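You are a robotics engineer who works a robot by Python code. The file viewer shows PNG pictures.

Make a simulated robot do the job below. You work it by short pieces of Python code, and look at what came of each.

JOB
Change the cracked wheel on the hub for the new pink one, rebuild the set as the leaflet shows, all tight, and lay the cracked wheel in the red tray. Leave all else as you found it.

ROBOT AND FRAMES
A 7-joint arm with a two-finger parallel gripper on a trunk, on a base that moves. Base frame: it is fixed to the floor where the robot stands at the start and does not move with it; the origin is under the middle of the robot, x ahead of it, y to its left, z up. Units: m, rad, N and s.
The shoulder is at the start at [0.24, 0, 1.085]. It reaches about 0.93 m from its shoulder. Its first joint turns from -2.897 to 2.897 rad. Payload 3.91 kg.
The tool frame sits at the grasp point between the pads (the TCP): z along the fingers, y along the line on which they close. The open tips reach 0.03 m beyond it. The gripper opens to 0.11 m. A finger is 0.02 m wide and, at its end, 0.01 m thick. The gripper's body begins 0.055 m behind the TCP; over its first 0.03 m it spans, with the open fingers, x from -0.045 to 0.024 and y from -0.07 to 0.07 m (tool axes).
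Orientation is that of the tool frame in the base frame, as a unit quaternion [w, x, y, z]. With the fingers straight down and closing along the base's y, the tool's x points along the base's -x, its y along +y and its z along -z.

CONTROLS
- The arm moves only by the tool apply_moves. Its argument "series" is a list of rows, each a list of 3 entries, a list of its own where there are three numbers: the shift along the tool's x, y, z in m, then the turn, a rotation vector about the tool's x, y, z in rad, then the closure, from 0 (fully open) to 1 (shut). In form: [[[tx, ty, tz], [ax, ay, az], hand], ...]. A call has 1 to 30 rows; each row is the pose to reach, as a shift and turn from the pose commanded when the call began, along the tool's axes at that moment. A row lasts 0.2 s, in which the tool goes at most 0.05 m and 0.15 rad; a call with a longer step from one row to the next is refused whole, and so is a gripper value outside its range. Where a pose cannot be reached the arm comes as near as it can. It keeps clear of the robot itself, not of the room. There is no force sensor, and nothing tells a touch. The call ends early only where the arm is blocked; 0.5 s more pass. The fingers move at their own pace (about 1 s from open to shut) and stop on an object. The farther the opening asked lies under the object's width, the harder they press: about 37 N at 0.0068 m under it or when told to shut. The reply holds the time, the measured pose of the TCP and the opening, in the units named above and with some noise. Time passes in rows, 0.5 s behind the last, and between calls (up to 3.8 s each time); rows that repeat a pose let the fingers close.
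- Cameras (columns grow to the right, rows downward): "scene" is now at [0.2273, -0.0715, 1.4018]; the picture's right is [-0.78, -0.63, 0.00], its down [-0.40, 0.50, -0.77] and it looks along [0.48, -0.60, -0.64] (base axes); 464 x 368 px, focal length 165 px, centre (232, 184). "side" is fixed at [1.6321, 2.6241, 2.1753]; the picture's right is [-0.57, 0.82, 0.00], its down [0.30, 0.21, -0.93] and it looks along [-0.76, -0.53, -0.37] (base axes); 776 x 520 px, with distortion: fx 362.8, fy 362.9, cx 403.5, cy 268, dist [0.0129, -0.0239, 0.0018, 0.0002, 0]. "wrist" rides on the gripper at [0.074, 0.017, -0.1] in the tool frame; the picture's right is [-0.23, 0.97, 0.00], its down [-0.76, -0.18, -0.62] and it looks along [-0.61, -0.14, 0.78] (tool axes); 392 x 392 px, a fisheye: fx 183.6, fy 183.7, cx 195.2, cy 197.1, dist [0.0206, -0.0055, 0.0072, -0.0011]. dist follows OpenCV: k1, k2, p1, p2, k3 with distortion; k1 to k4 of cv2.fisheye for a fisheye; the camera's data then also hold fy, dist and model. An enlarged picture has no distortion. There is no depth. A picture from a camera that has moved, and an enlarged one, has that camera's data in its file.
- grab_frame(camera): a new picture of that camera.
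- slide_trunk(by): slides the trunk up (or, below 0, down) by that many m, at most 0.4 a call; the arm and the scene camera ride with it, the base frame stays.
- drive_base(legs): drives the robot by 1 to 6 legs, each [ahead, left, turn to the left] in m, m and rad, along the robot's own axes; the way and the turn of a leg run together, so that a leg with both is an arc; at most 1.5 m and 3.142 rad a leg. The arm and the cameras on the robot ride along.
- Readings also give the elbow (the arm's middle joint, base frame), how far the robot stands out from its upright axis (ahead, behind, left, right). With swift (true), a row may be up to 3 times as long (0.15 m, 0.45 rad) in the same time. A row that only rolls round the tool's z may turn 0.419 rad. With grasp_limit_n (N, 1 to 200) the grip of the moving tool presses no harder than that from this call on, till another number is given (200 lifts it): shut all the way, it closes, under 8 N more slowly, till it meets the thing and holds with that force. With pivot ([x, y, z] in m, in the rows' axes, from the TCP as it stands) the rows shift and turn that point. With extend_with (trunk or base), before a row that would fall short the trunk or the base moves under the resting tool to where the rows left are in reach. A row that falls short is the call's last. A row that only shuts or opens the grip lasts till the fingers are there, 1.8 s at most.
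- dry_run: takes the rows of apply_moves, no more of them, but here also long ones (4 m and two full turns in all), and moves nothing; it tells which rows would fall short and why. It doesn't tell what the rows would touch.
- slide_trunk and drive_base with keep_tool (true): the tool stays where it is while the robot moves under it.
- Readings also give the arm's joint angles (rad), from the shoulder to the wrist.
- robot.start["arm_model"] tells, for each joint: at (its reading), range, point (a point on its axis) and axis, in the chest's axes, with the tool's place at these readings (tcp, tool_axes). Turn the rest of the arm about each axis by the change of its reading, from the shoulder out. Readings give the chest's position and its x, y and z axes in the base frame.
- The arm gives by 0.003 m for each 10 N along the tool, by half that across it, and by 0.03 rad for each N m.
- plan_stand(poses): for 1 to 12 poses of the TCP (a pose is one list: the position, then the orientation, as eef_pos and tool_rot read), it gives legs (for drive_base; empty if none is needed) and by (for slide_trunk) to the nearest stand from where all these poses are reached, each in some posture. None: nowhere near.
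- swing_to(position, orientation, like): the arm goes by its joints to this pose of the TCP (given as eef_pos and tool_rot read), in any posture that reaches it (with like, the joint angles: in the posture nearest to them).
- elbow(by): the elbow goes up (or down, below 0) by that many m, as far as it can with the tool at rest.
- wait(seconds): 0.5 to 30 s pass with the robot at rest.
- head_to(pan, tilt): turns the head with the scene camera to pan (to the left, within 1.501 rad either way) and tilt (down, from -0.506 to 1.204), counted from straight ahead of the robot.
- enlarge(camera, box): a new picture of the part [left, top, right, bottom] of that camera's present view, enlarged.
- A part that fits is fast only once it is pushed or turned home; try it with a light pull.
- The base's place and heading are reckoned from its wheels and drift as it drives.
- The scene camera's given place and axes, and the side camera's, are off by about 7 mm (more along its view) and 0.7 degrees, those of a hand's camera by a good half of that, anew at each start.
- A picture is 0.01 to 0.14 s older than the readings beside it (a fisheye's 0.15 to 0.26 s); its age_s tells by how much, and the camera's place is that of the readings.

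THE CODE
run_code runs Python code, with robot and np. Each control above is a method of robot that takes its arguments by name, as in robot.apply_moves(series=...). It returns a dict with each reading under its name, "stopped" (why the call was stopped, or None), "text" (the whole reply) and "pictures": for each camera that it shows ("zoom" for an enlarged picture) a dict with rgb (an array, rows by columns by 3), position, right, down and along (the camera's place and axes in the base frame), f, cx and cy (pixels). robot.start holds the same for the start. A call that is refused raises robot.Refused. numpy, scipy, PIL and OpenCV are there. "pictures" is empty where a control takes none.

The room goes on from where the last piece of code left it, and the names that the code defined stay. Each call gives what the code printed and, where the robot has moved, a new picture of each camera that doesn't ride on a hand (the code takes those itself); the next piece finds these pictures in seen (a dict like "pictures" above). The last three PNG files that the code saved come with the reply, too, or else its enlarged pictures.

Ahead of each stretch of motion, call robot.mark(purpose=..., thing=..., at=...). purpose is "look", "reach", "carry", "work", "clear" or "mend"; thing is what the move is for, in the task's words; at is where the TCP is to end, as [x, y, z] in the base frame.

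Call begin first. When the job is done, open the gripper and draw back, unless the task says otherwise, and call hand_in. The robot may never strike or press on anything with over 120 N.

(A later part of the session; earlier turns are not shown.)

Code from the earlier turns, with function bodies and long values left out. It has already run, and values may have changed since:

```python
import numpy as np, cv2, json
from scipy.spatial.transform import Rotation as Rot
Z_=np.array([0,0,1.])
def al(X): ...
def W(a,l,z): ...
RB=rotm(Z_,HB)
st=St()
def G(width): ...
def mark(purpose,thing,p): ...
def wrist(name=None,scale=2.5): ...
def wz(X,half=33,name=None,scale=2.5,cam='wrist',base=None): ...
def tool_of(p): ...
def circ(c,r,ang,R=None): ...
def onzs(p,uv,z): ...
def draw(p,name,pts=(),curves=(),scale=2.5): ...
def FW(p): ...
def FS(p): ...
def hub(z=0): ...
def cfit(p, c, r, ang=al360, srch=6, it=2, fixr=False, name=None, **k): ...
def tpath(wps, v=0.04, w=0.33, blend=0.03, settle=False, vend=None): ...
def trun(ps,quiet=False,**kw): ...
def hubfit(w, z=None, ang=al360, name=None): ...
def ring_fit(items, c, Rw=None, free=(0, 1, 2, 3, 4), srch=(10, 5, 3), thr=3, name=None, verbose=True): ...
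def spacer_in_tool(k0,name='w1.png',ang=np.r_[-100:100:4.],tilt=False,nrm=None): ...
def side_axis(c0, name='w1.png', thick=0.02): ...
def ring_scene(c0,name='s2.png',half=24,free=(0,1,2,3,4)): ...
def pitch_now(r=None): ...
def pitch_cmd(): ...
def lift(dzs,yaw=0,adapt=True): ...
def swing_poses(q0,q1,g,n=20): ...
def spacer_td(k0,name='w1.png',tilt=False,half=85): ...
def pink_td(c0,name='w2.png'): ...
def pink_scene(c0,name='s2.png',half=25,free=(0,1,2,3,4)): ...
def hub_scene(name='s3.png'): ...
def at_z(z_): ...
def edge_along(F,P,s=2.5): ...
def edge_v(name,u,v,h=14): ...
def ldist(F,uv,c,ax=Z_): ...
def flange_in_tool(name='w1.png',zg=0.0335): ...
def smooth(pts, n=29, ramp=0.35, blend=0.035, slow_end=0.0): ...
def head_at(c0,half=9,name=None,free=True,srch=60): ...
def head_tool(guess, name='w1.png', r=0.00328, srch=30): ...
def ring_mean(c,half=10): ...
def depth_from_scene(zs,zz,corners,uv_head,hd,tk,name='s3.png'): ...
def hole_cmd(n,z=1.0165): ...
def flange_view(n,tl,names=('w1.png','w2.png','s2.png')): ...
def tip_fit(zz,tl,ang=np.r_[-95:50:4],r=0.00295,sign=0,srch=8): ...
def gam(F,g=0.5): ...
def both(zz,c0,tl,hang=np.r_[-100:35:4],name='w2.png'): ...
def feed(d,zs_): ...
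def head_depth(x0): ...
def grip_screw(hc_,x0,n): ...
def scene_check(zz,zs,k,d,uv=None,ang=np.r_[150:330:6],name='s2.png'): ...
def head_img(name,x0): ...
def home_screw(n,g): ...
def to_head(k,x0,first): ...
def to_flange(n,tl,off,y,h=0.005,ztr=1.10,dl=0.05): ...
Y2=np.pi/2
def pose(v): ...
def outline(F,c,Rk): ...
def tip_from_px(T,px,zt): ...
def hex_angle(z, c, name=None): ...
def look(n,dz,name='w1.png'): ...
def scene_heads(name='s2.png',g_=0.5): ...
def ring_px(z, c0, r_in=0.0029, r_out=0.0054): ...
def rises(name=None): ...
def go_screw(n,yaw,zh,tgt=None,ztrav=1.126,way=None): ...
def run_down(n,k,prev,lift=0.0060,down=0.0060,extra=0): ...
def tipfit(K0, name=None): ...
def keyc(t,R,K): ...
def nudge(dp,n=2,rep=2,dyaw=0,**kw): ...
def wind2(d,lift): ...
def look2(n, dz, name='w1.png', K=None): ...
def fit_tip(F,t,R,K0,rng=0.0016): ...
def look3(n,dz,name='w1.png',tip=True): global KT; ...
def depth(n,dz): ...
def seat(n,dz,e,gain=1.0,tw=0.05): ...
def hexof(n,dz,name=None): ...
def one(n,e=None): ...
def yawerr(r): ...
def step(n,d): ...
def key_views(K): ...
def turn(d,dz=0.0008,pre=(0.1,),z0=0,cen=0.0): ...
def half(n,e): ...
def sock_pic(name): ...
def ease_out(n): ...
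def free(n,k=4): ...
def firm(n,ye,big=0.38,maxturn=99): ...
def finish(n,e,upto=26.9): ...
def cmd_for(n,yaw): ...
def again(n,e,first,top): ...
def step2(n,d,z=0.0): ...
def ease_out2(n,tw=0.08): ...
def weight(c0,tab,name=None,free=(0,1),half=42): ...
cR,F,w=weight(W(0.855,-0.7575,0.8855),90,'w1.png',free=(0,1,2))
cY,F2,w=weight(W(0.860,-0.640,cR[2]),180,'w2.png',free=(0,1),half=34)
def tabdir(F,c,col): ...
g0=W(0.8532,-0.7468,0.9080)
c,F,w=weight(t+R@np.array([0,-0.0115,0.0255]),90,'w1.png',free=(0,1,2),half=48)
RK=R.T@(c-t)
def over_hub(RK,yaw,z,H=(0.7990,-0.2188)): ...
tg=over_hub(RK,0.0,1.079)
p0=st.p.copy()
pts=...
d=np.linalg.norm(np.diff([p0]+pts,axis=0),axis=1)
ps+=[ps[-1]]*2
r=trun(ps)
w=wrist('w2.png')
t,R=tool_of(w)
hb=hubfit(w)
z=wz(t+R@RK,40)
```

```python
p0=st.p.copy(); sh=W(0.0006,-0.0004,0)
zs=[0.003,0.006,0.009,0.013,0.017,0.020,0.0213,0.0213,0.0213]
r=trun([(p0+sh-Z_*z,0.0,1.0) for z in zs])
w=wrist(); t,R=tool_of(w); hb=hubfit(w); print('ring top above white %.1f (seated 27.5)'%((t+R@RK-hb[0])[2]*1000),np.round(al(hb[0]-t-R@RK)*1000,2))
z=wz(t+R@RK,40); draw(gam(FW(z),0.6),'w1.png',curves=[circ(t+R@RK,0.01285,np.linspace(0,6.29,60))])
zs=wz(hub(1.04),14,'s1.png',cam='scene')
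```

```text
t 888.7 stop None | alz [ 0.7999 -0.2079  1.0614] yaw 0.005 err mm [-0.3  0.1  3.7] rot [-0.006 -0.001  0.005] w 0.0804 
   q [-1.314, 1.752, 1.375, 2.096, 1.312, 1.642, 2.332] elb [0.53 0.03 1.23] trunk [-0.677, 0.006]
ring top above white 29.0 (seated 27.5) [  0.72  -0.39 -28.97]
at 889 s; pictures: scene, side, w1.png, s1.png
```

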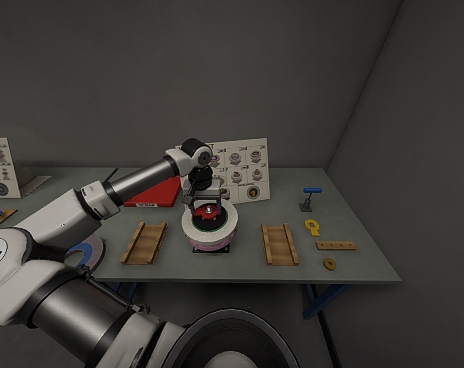

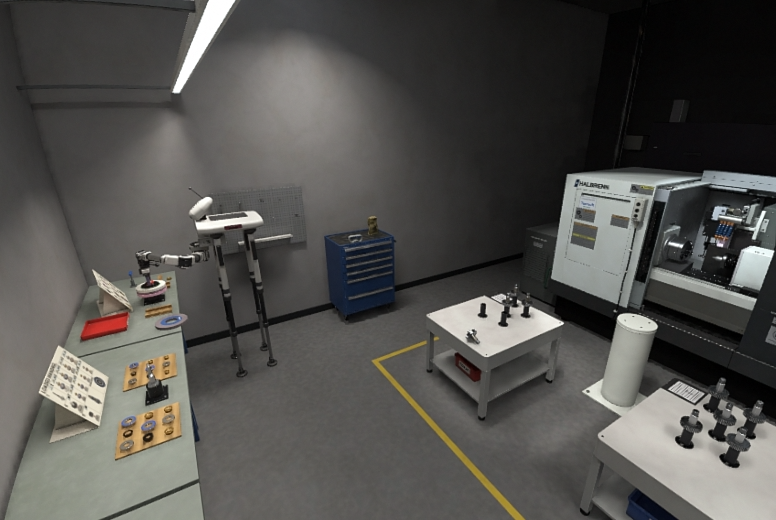

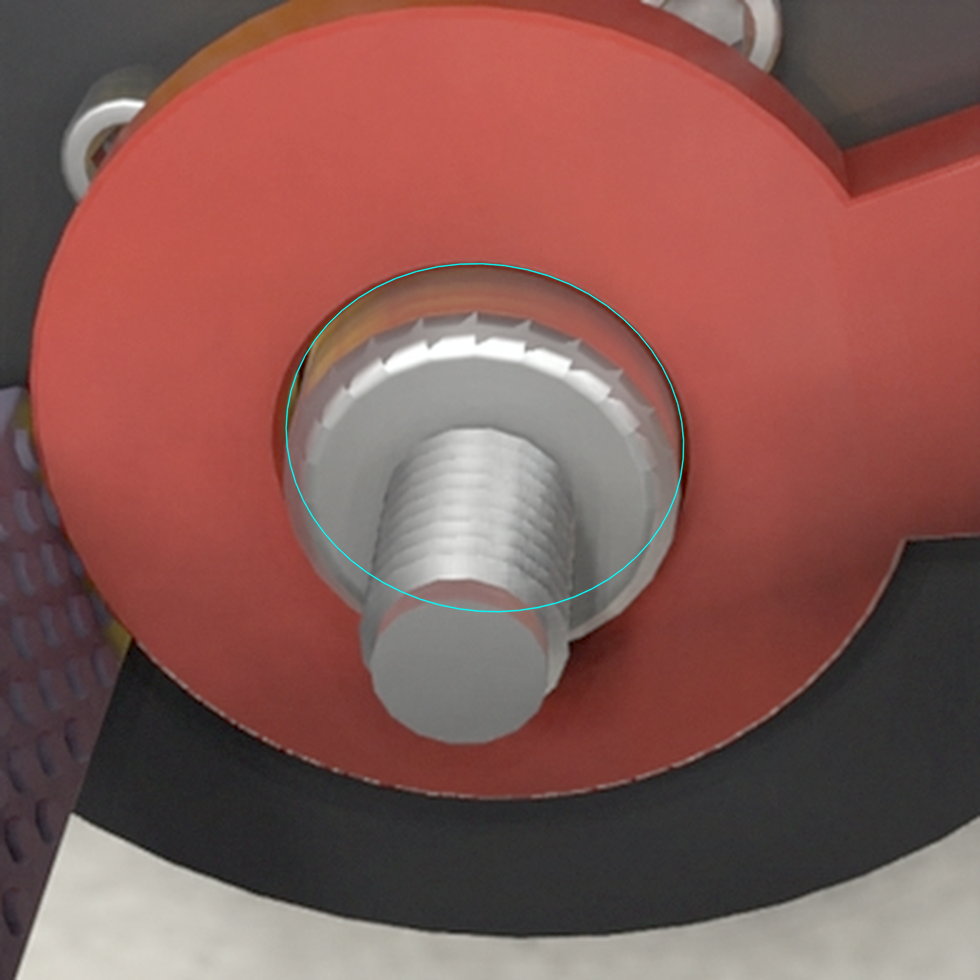

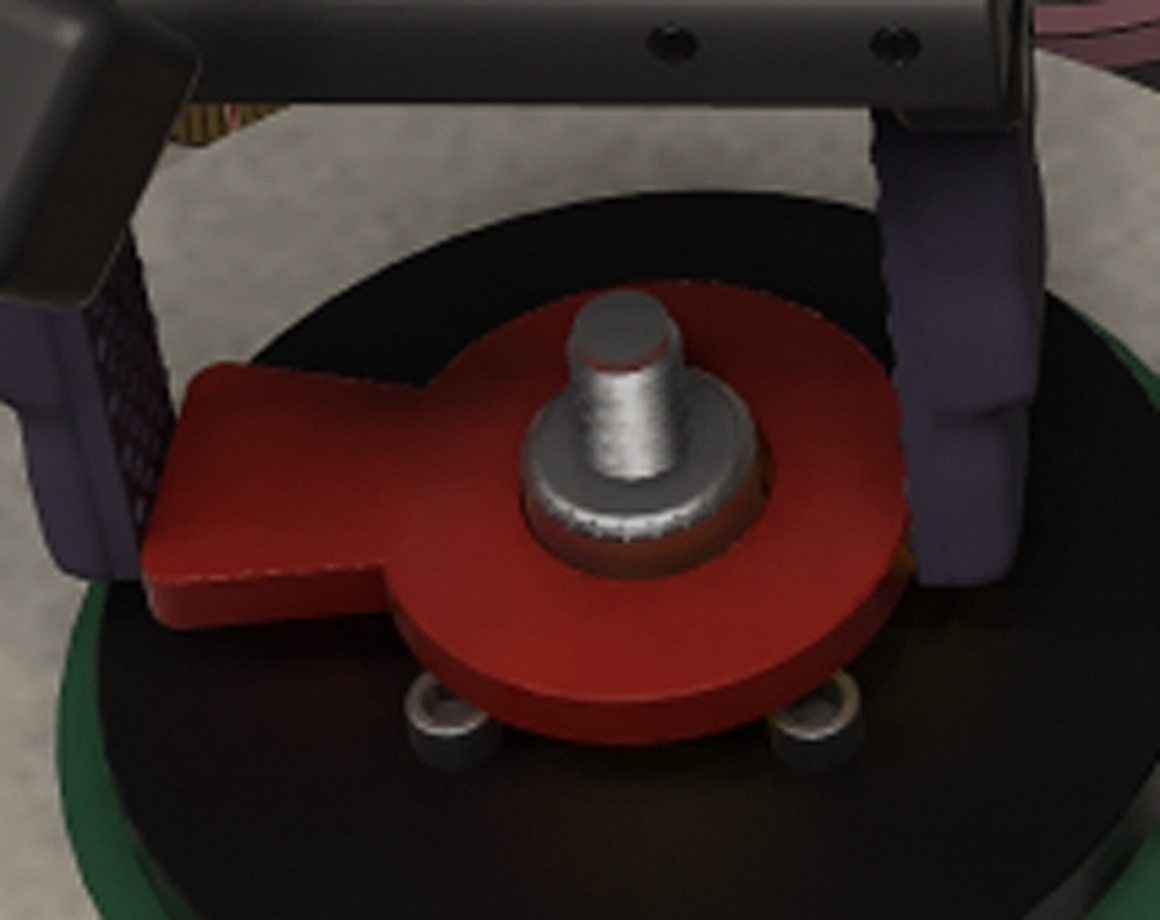

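```python
mark('clear','red weight',st.p+Z_*0.045)
p0=st.p.copy()
r=trun([(p0,0.0,G(0.097))],quiet=True); print(r['gripper_width'])
YGP=W(0.8473,-0.6424,0.9080); yy=Y2-0.046
mark('reach','yellow weight',YGP)
ps=tpath([(p0+Z_*0.047,0.0,G(0.098),0.028),(W(0.815,-0.36,1.095),0.5,G(0.098)),(YGP+Z_*0.095,1.35,G(0.098)),(YGP+Z_*0.018,yy,G(0.098),0.026)],v=0.043,w=0.135,blend=0.025,settle=True); ps.append(ps[-1])
print(len(ps)); r=trun(ps)
w=wrist('w2.png'); t,R=tool_of(w); print(al(t-st.p))
cY,F2,w=weight(t+R@np.array([0,-0.0113,0.044]),178,'w1.png',free=(0,1,2)); print('in tool',R.T@(cY-t),tabdir(F2,cY,'y'))
zs=wz(hub(1.04),14,'s1.png',cam='scene')
```

```text
0.097
20
t 893.6 stop None | alz [ 0.8484 -0.6427  0.9303] yaw 1.526 err mm [ 1.1 -0.3  4.3] rot [-0.001 -0.002  0.001] w 0.097 
   q [-0.105, 1.738, 1.81, 1.581, 1.401, 1.332, 0.187] elb [ 0.76 -0.3   1.21] trunk [-0.677, 0.006]
[ 0.0003 -0.0003  0.0043]
centre [ 0.8593 -0.6412  0.8875] normal (a,l) [0. 0.] res 0.328 [45, 32]
in tool [-0.002  -0.0116  0.0428] -181.91182160944084
at 894 s; pictures: scene, side, w2.png, w1.png, s1.png
```

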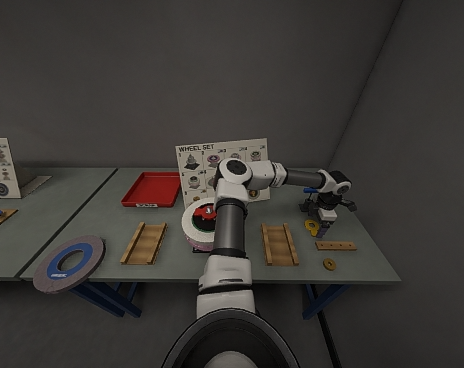

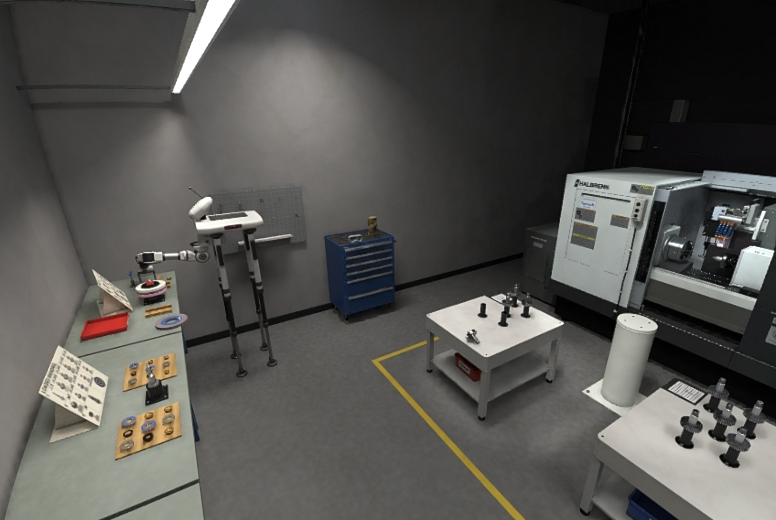

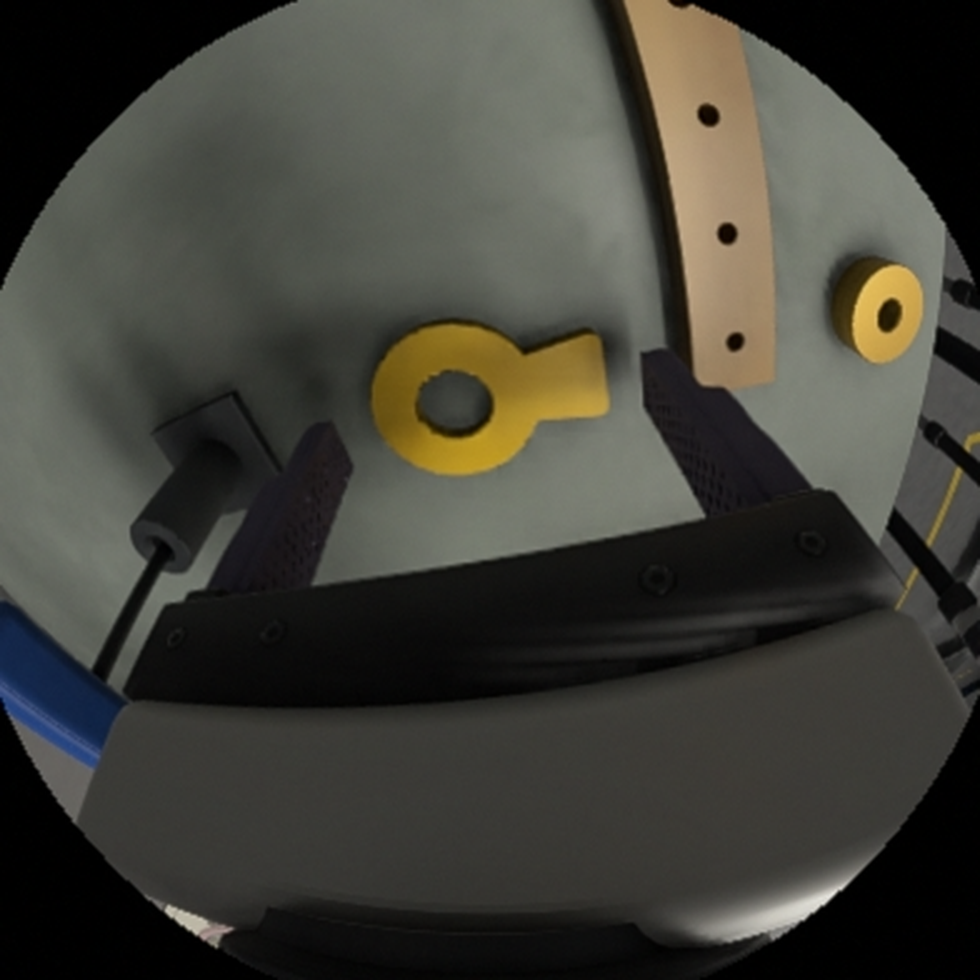

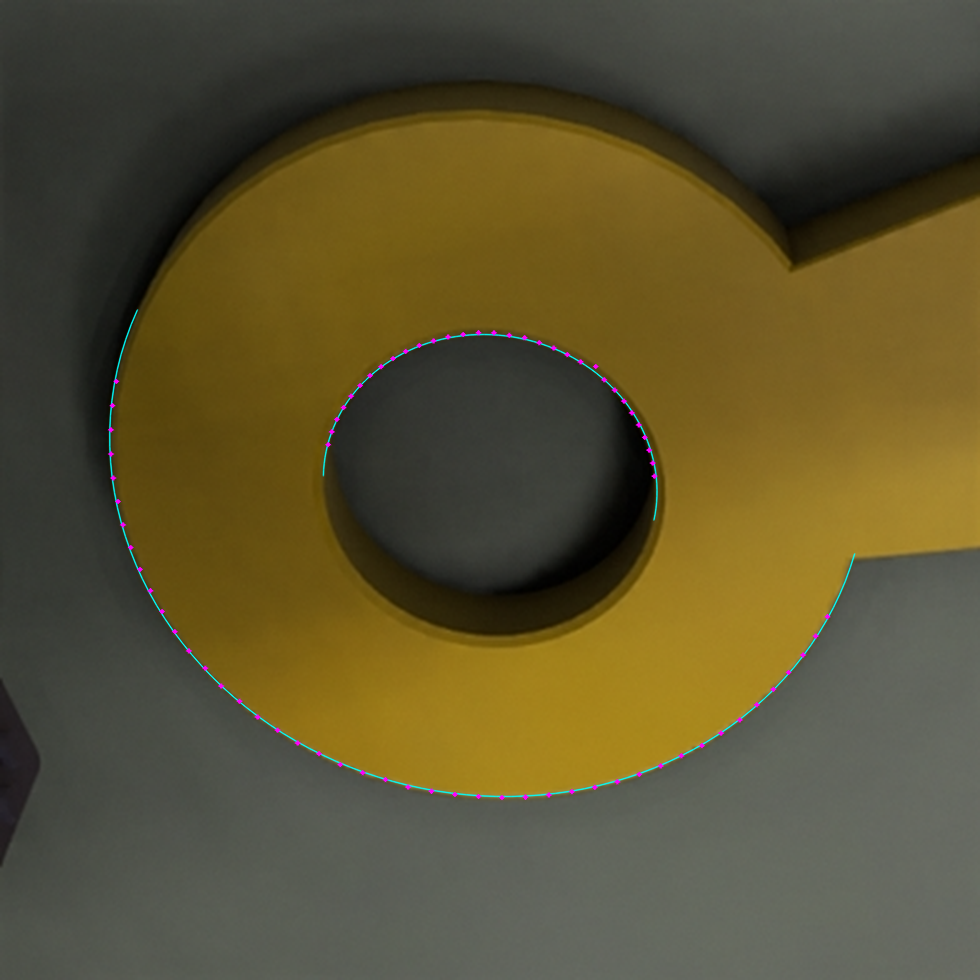

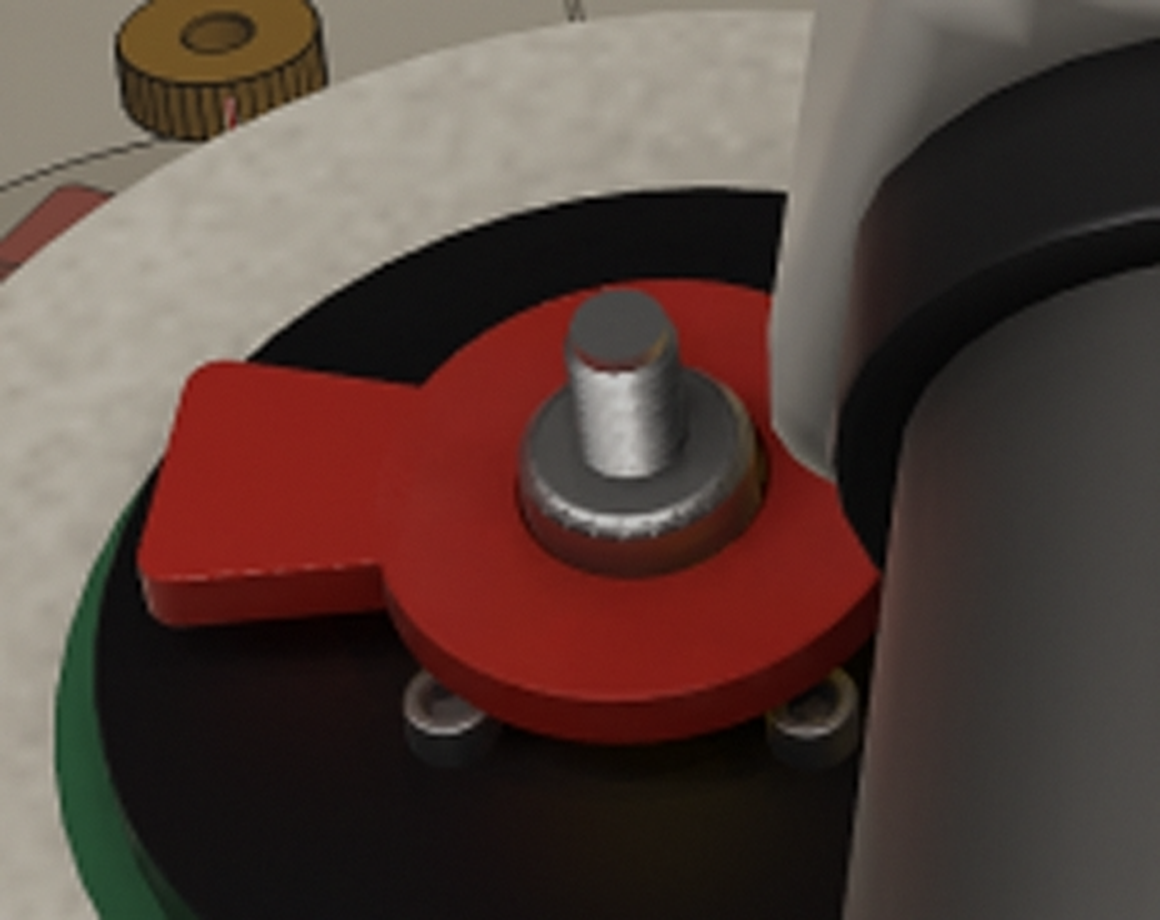

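```python
g0=st.p+W(0.0002,0.0015,-0.0177); yy=Y2-0.035
r=trun([(st.p+(g0-st.p)*0.45,yy,G(0.096)),(st.p+(g0-st.p)*0.88,yy,G(0.093)),(g0,yy,G(0.091)),(g0,yy,1.0)])
assert 0.077<r['gripper_width']<0.084
w=wrist(); t,R=tool_of(w)
c,F,w=weight(t+R@np.array([0,-0.0115,0.0255]),178,None,free=(0,1,2),half=48); RK=R.T@(c-t); td=tabdir(F,c,'y')%360-np.degrees(st.yaw); print('ring in tool',RK,td)
assert abs(RK[0])<0.003 and abs(RK[2]-0.025)<0.003
tg=over_hub(RK,Y2,1.079,H=(0.7993,-0.2188)); print(al(tg))
mark('carry','yellow weight',tg*[1,1,0]+Z_*1.066)
p0=st.p.copy()
pts=smooth([p0+Z_*0.07,W(0.825,-0.50,1.09),tg+Z_*0.034+W(0.004,-0.10,0),tg+Z_*0.032,tg],n=24,ramp=0.22,blend=0.022,slow_end=0.24)
d=np.linalg.norm(np.diff([p0]+pts,axis=0),axis=1); assert d.max()<0.049
print([np.round(al(p-tg)*1000).tolist() for p in pts[-8:]])
ps=[(p,yy+(Y2-yy)*min(1,i/10),1.0) for i,p in enumerate(pts)]; ps+=[ps[-1]]*2
r=trun(ps)
w=wrist(); t,R=tool_of(w); hb=hubfit(w); print('hub',al(hb[0]),'ring',al(t+R@RK),'hub-ring',np.round(al(hb[0]-t-R@RK)*1000,2))
z=wz(t+R@RK,40); draw(gam(FW(z),0.6),'w1.png',curves=[circ(t+R@RK,0.01285,np.linspace(0,6.29,60)),circ(hb[0]+Z_*(1.043-1.0087),0.0125,np.linspace(0,6.29,60))])
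zs=wz(hub(1.04),14,'s1.png',cam='scene')
```

```text
t 895.2 stop None | alz [ 0.8475 -0.6424  0.9118] yaw 1.535 err mm [ 0.  -1.5  3.5] rot [-0.002  0.001 -0.001] w 0.0803 
   q [-0.105, 1.716, 1.833, 1.581, 1.424, 1.307, 0.173] elb [ 0.76 -0.3   1.2 ] trunk [-0.677, 0.006]
centre [ 0.8602 -0.6418  0.8867] normal (a,l) [0. 0.] res 0.312 [45, 33]
ring in tool [-0.0001 -0.0116  0.0254] 89.66132524822599
[ 0.7877 -0.2189  1.079 ]
[[2.0, -47.0, 33.0], [1.0, -24.0, 32.0], [0.0, -7.0, 28.0], [0.0, -0.0, 17.0], [0.0, 0.0, 9.0], [0.0, 0.0, 4.0], [0.0, 0.0, 1.0], [0.0, 0.0, 0.0]]
t 900.5 stop None | alz [ 0.7871 -0.2208  1.0807] yaw 1.568 err mm [-0.6 -1.9  1.7] rot [ 0.002 -0.001 -0.002] w 0.0803 
   q [-1.319, 1.778, 1.33, 2.131, 1.265, 1.658, 0.726] elb [0.53 0.03 1.24] trunk [-0.677, 0.006]
hub [ 0.7998 -0.2181  1.0079] ring [ 0.7996 -0.2195  1.0548] hub-ring [  0.15   1.35 -46.85]
at 901 s; pictures: scene, side, w1.png, s1.png
```

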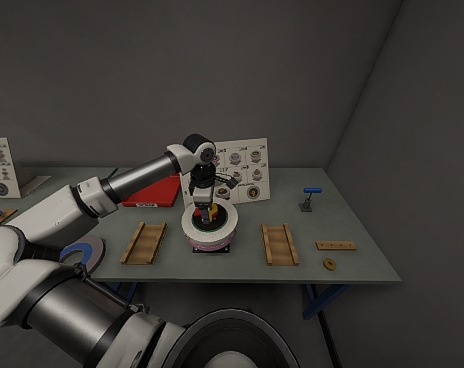

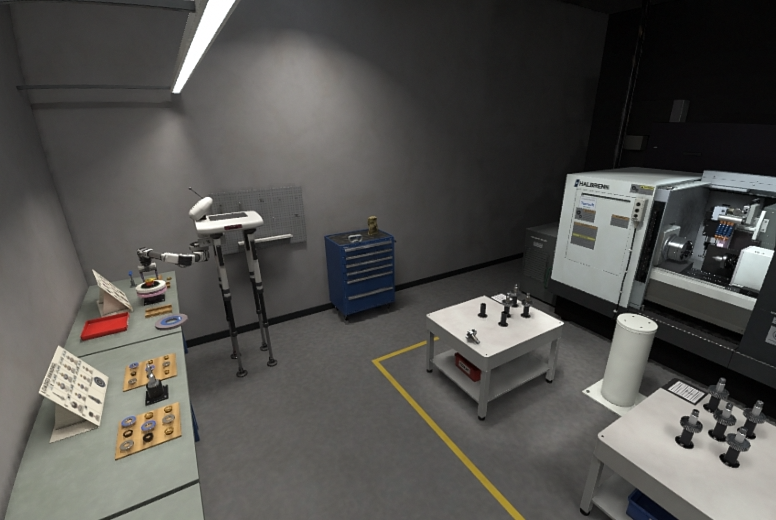

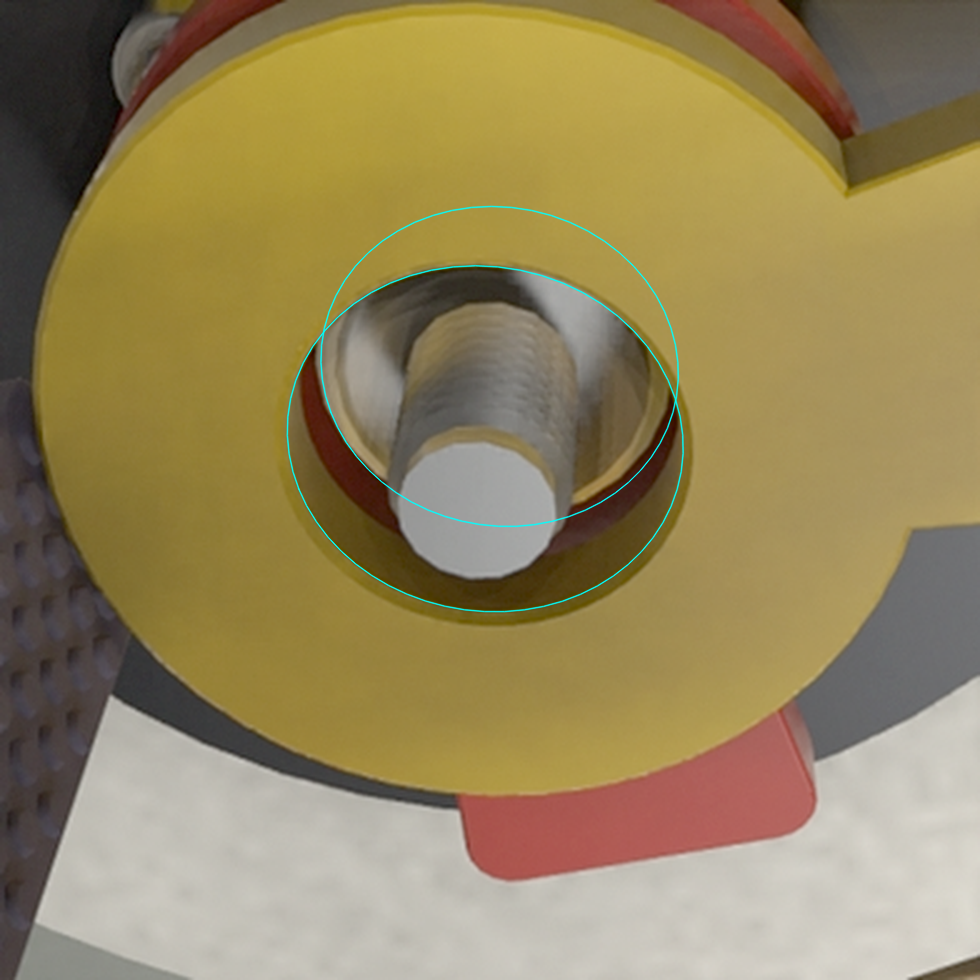

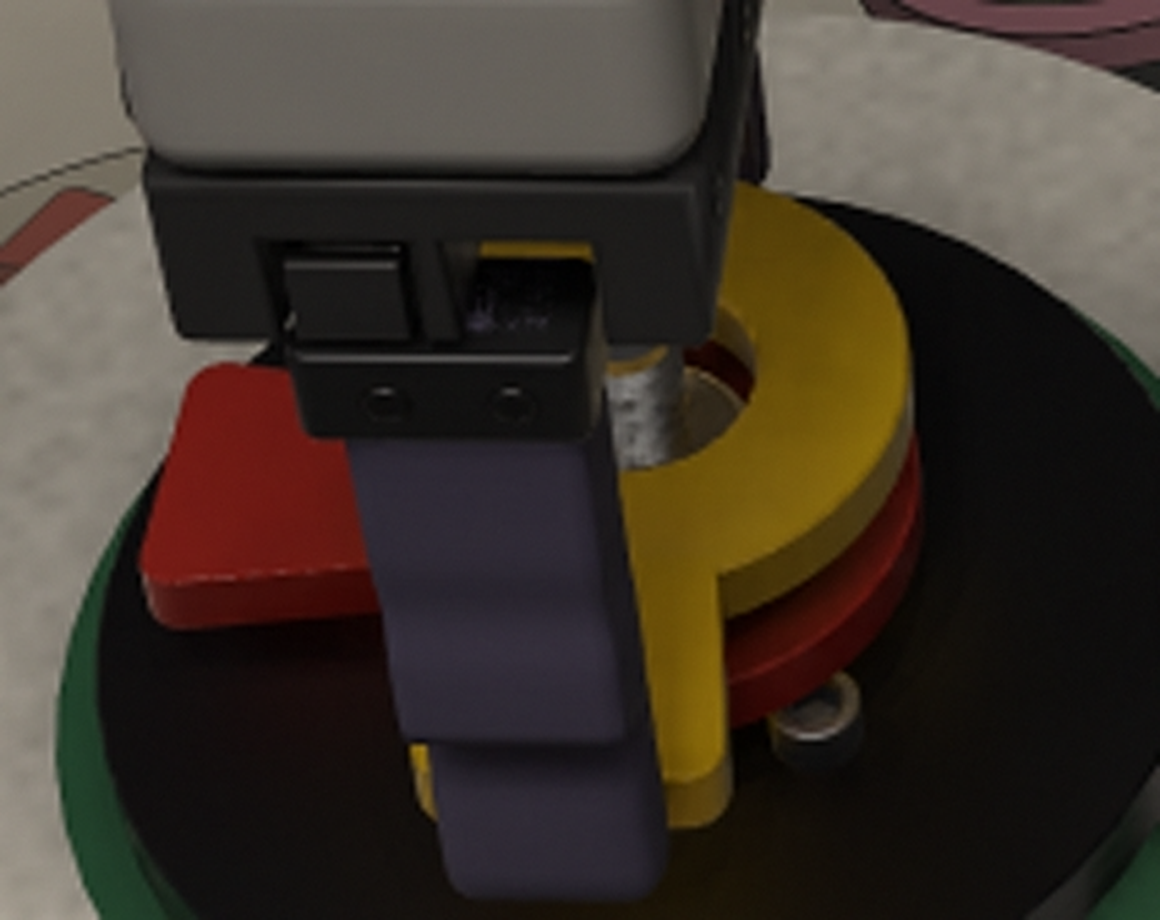

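```python
p0=st.p.copy(); sh=W(0.0001,0.0007,0)
zs=[0.002,0.005,0.008,0.0108,0.0124,0.0124,0.0124]
r=trun([(p0+sh-Z_*z,Y2,1.0) for z in zs])
w=wrist(); t,R=tool_of(w); hb=hubfit(w); print('ring top above white %.1f (seated 35.6 to 37)'%((t+R@RK-hb[0])[2]*1000),np.round(al(hb[0]-t-R@RK)*1000,2))
z=wz(t+R@RK,40); draw(gam(FW(z),0.6),'w1.png',curves=[circ(t+R@RK,0.01285,np.linspace(0,6.29,60))])
zs=wz(hub(1.04),14,'s1.png',cam='scene')
```

```text
t 902.0 stop None | alz [ 0.7881 -0.2182  1.0697] yaw 1.568 err mm [0.2 0.  3.1] rot [-0.002 -0.003 -0.002] w 0.0803 
   q [-1.319, 1.766, 1.351, 2.138, 1.286, 1.646, 0.726] elb [0.52 0.02 1.24] trunk [-0.677, 0.006]
ring top above white 36.2 (seated 35.6 to 37) [ -0.28   0.39 -36.2 ]
at 902 s; pictures: scene, side, w1.png, s1.png
```

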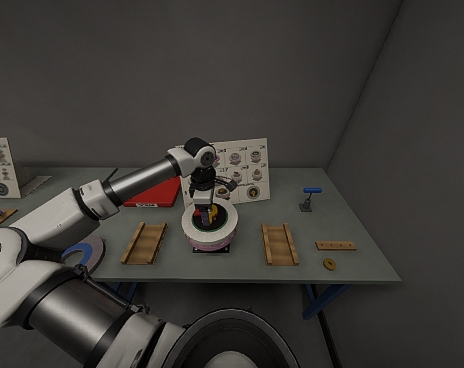

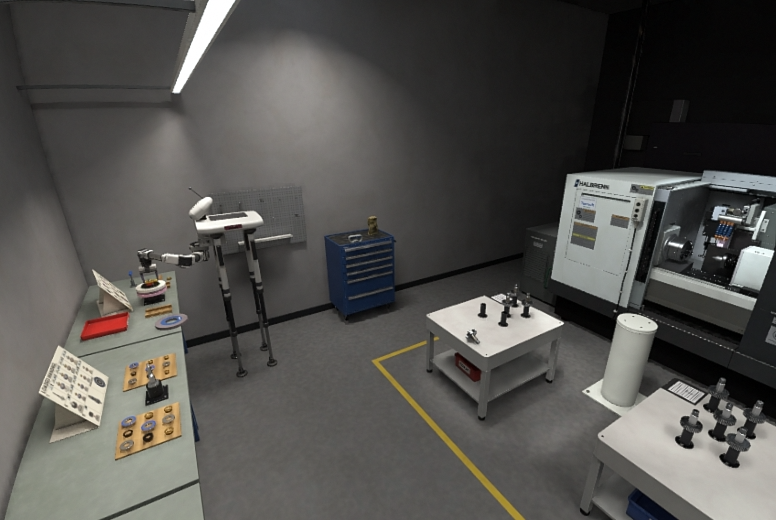

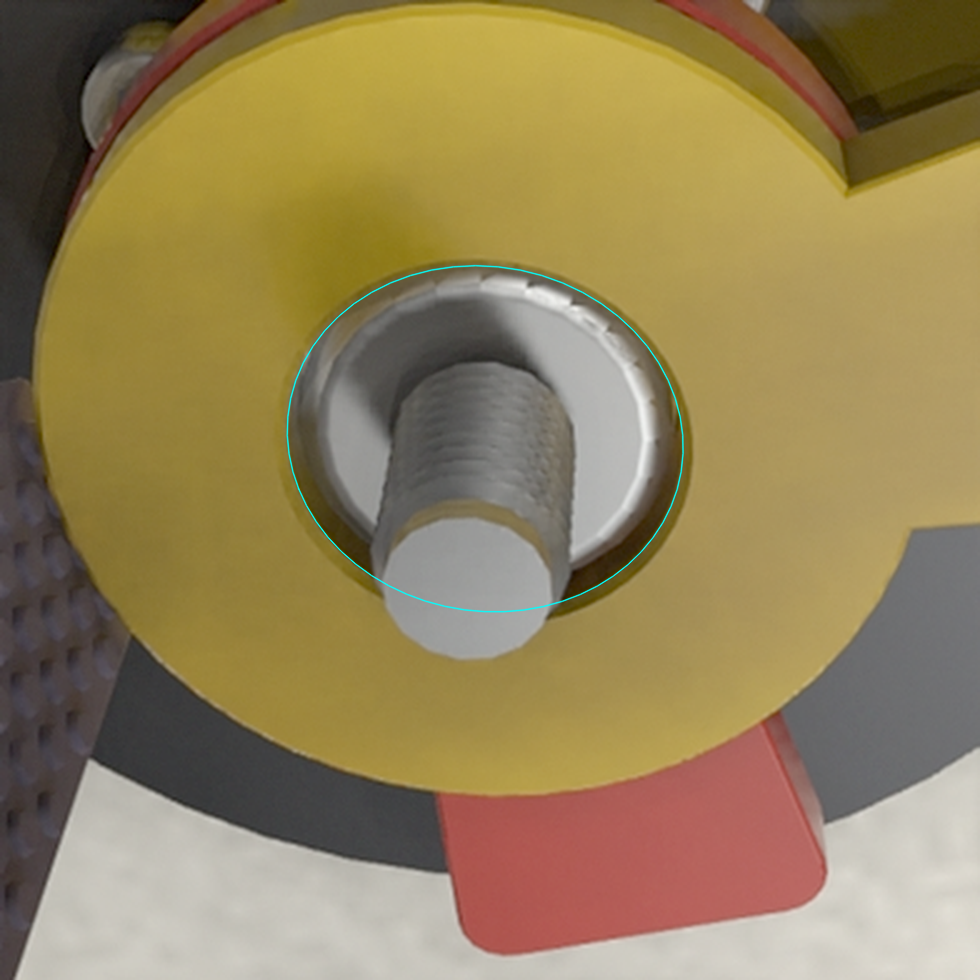

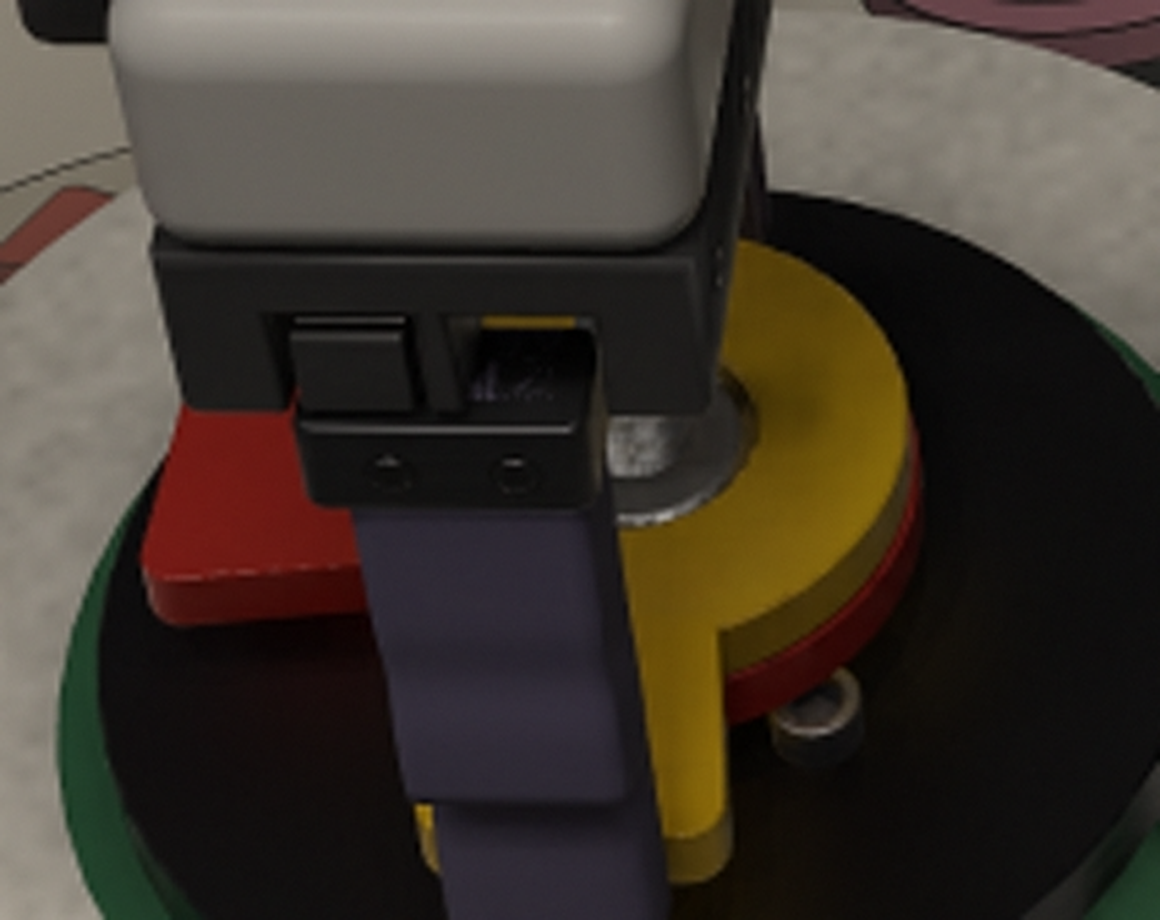

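```python
zs=wz(W(0.69,-0.648,0.89),10,cam='scene'); F=FS(zs)
a=cfit(F,W(0.693,-0.648,0.892),0.02,np.r_[-100:60:6.],srch=14,it=3,fixr=True,name='s2.png'); print(al(a[0]),a[1:])
mark('clear','yellow weight',st.p+Z_*0.04)
p0=st.p.copy()
r=trun([(p0,Y2,G(0.095))],quiet=True); print(r['gripper_width'])
NP=W(0.6915,-0.6465,0.9085)
mark('reach','brass nut',NP)
ps=tpath([(p0+Z_*0.04,Y2,G(0.095),0.028),(W(0.765,-0.36,1.095),2.05,G(0.08)),(NP+Z_*0.10,2.95,G(0.064)),(NP+Z_*0.025,np.pi,G(0.062),0.026)],v=0.043,w=0.135,blend=0.025,settle=True); ps.append(ps[-1])
print(len(ps)); r=trun(ps)
w=wrist('w2.png'); t,R=tool_of(w); print(al(t-st.p))
def nut(c0,name=None,free=(0,1,2),half=36,rb=0.0063):
    w=wrist(); z=wz(c0,half); F=FW(z); cam=al(np.array(F['position'])-c0); a0=np.degrees(np.arctan2(cam[1],cam[0]))
    items=[(F,0,0.0198,np.arange(a0+180-95,a0+180+96,4.)),(F,-0.0143,0.0198,np.arange(a0-50,a0+51,4.))]
    c,Rw=ring_fit(items,c0,free=free,srch=(25,8,3),name=name); return c,w
cN,w=nut(W(0.692,-0.647,0.8935),'w1.png'); print('in tool',R.T@(cN-t))
```

```text
[ 0.6888 -0.6439  0.892 ] (0.02, 9.575689707143516e-05, 26)
0.0954
20
t 907.3 stop None | alz [ 0.6906 -0.6488  0.9355] yaw -3.141 err mm [-0.9 -2.3  2. ] rot [-0.006  0.001  0.   ] w 0.0622 
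   q [-0.093, 1.824, 1.789, 2.011, 1.429, 1.264, -1.866] elb [ 0.76 -0.3   1.24] trunk [-0.677, 0.006]
[-0.0001 -0.002   0.0044]
centre [ 0.6903 -0.6466  0.892 ] normal (a,l) [0. 0.] res 0.081 [48, 25]
in tool [-0.001  -0.0021  0.046 ]
at 907 s; pictures: scene, side, s2.png, w2.png, w1.png
```

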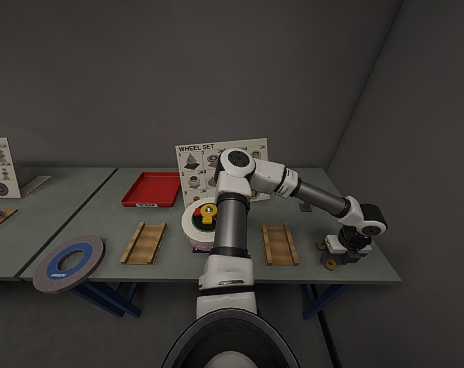

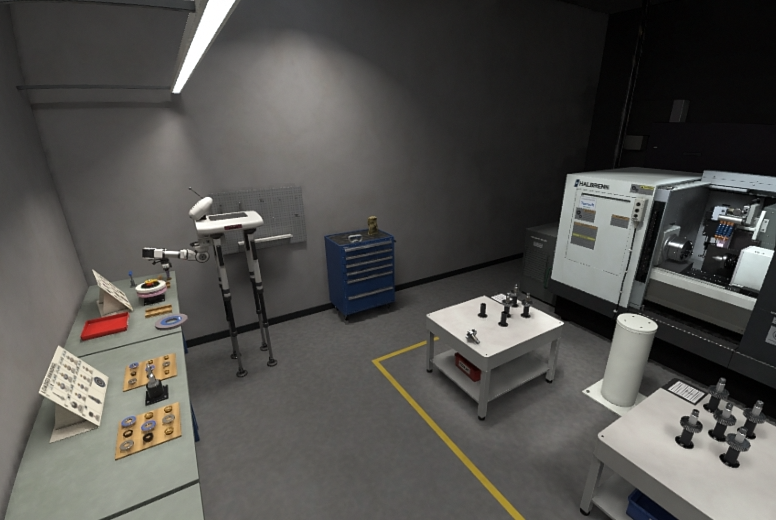

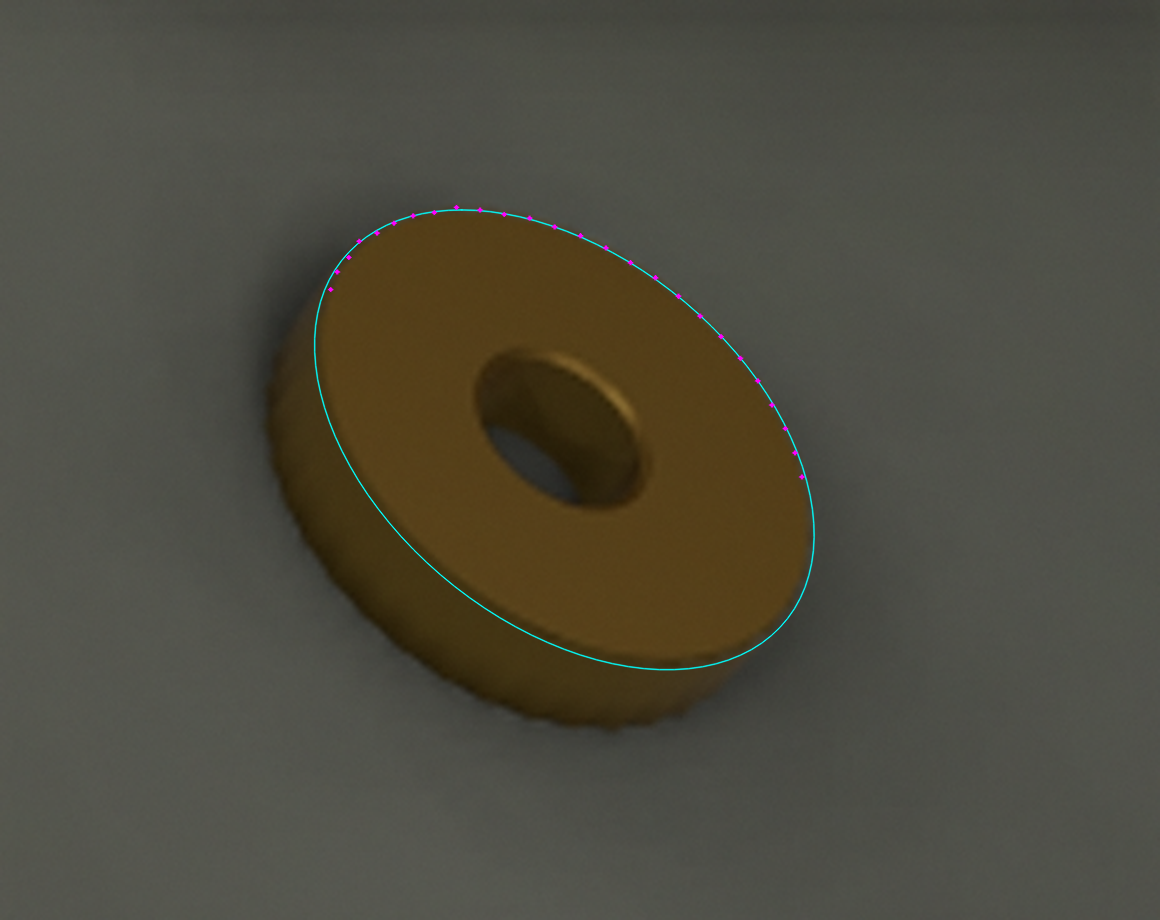

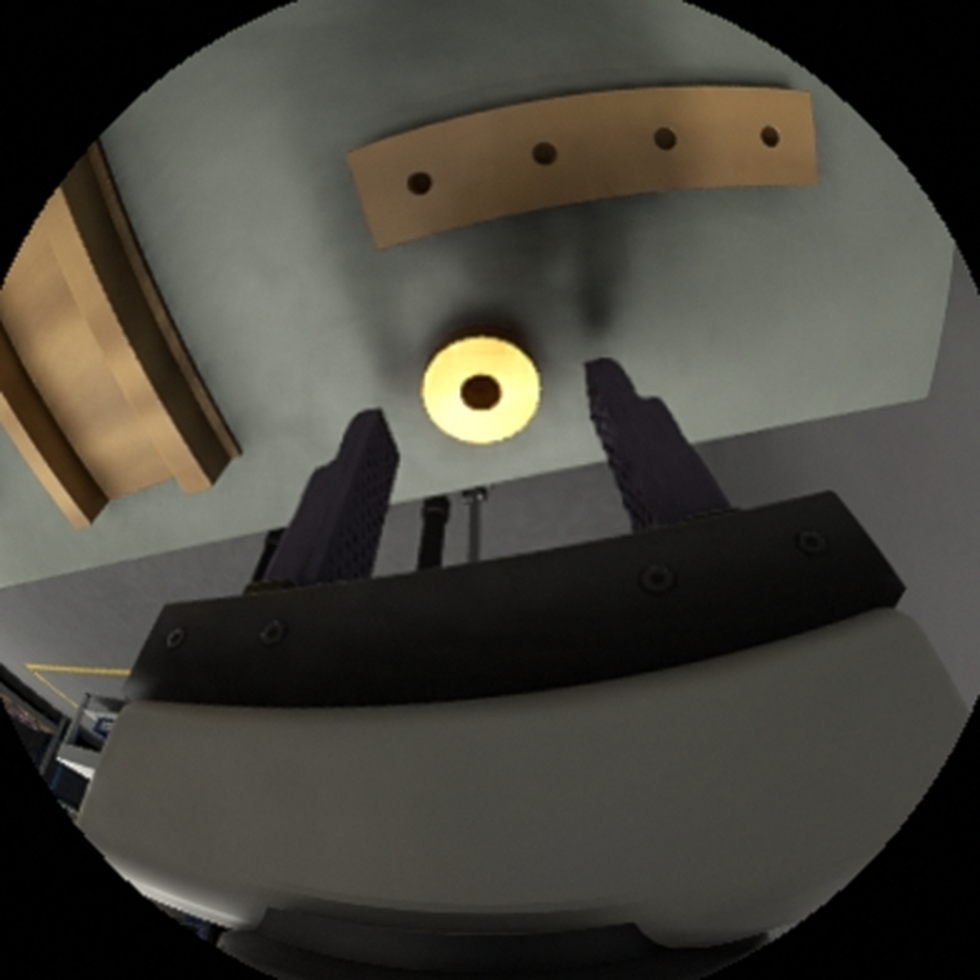

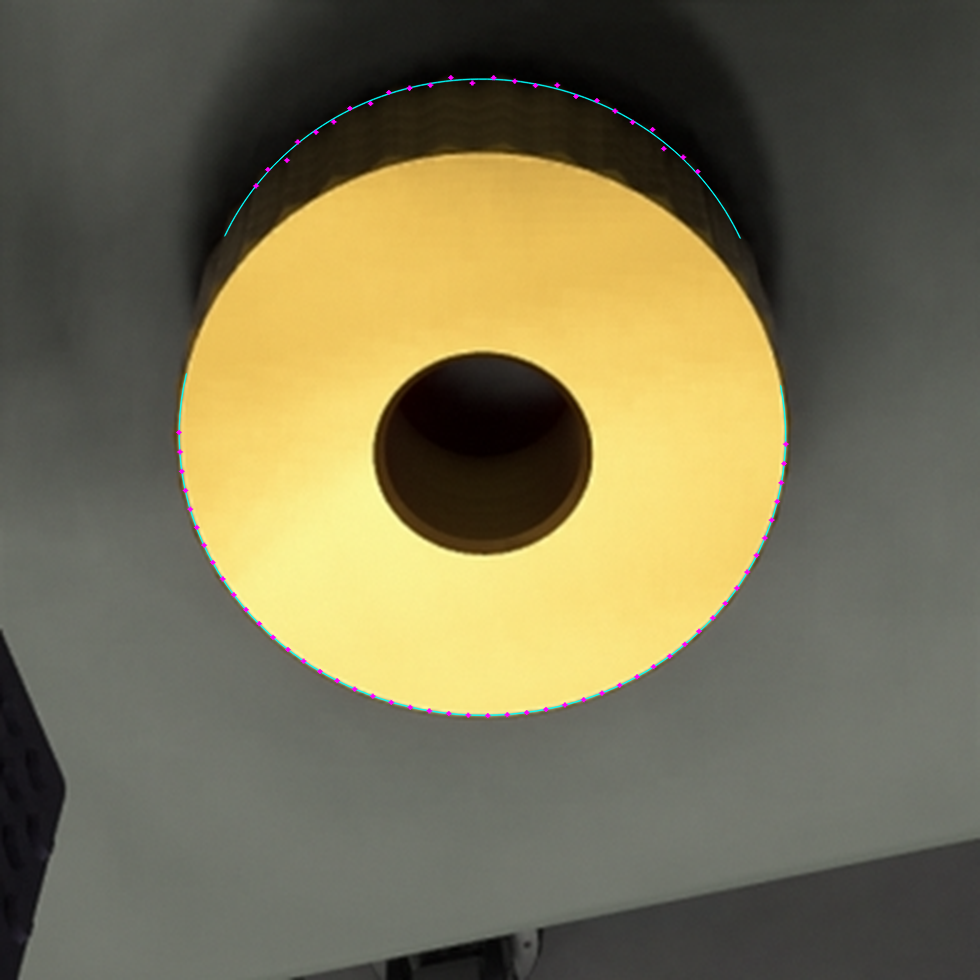

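```python
g0=st.p+W(0.0009,0.0017,-0.0248); yy=np.pi
r=trun([(st.p+(g0-st.p)*0.45,yy,G(0.058)),(st.p+(g0-st.p)*0.88,yy,G(0.053)),(g0,yy,G(0.050)),(g0,yy,1.0)])
assert 0.037<r['gripper_width']<0.042
def nut(c0,name=None,free=(0,1,2),half=36):
    w=wrist(); z=wz(c0,half); F=FW(z); cam=al(np.array(F['position'])-c0); a0=np.degrees(np.arctan2(cam[1],cam[0]))
    items=[(F,0,0.0194,np.arange(a0+180-60,a0+180+61,4.)),(F,0,0.0194,np.arange(a0-55,a0+56,4.))]
    c,Rw=ring_fit(items,c0,free=free,srch=(20,6,3),name=name); return c,w
w=wrist(); t,R=tool_of(w)
c,w=nut(t+R@np.array([-0.0007,0,0.019]),'w2.png',half=42); NK=R.T@(c-t); print('nut in tool',NK)
assert abs(NK[0])<0.004 and abs(NK[2]-0.019)<0.004
YA=5.2
tg=over_hub(NK+np.array([0.0012,0,0]),YA,1.098,H=(0.7988,-0.2187)); print(al(tg))
mark('carry','brass nut',tg*[1,1,0]+Z_*1.082)
p0=st.p.copy()
pts=smooth([p0+Z_*0.07,W(0.72,-0.50,1.09),tg+Z_*0.022+W(-0.02,-0.09,0),tg+Z_*0.02,tg],n=23,ramp=0.22,blend=0.018,slow_end=0.22)
d=np.linalg.norm(np.diff([p0]+pts,axis=0),axis=1); assert d.max()<0.049
print([np.round(al(p-tg)*1000).tolist() for p in pts[-8:]])
ys=np.interp(np.arange(23),[0,1,3,17,19,22],[0,0,0.08,0.94,1,1]); print(np.diff(ys).max()*(YA-yy))
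ps=[(p,yy+(YA-yy)*y,1.0) for y,p in zip(ys,pts)]; ps+=[ps[-1]]*2
r=trun(ps)
w=wrist(); t,R=tool_of(w); hb=hubfit(w); print('hub',al(hb[0]),'nut',al(t+R@NK),'hub-nut',np.round(al(hb[0]-t-R@NK)*1000,2))
z=wz(t+R@NK,40); draw(gam(FW(z),0.6),'w1.png',curves=[circ(t+R@NK,0.0194,np.linspace(0,6.29,60)),circ(hb[0]+Z_*(1.061-1.0087),0.005,np.linspace(0,6.29,60)),circ(hb[0]+Z_*(1.0443-1.0087),0.029,np.linspace(0,6.29,60))])
zs=wz(hub(1.06),14,'s1.png',cam='scene')
```

```text
t 908.7 stop None | alz [ 0.6923 -0.6447  0.9106] yaw -3.141 err mm [-0.1  0.1  1.9] rot [-0.007  0.003  0.   ] w 0.0391 
   q [-0.086, 1.791, 1.836, 2.007, 1.477, 1.234, -1.873] elb [ 0.77 -0.31  1.23] trunk [-0.677, 0.006]
centre [ 0.6923 -0.645   0.8943] normal (a,l) [0. 0.] res 0.08 [31, 27]
nut in tool [-0.0005  0.0001  0.018 ]
[ 0.799  -0.2193  1.098 ]
[[-15.0, -67.0, 21.0], [-9.0, -42.0, 21.0], [-5.0, -21.0, 20.0], [-2.0, -7.0, 17.0], [-0.0, -0.0, 10.0], [0.0, 0.0, 4.0], [0.0, 0.0, 1.0], [0.0, 0.0, 0.0]]
0.12644502270805572
t 913.8 stop None | alz [ 0.798  -0.2193  1.0995] yaw -1.083 err mm [-1.1  0.   1.5] rot [-0.001 -0.002  0.001] w 0.0391 
   q [-1.325, 1.932, 1.377, 2.077, 1.164, 1.555, -2.838] elb [0.52 0.01 1.3 ] trunk [-0.677, 0.006]
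hub [ 0.7998 -0.2206  1.0093] nut [ 0.7996 -0.2199  1.0826] hub-nut [  0.27  -0.66 -73.33]
at 914 s; pictures: scene, side, w2.png, w1.png, s1.png
```

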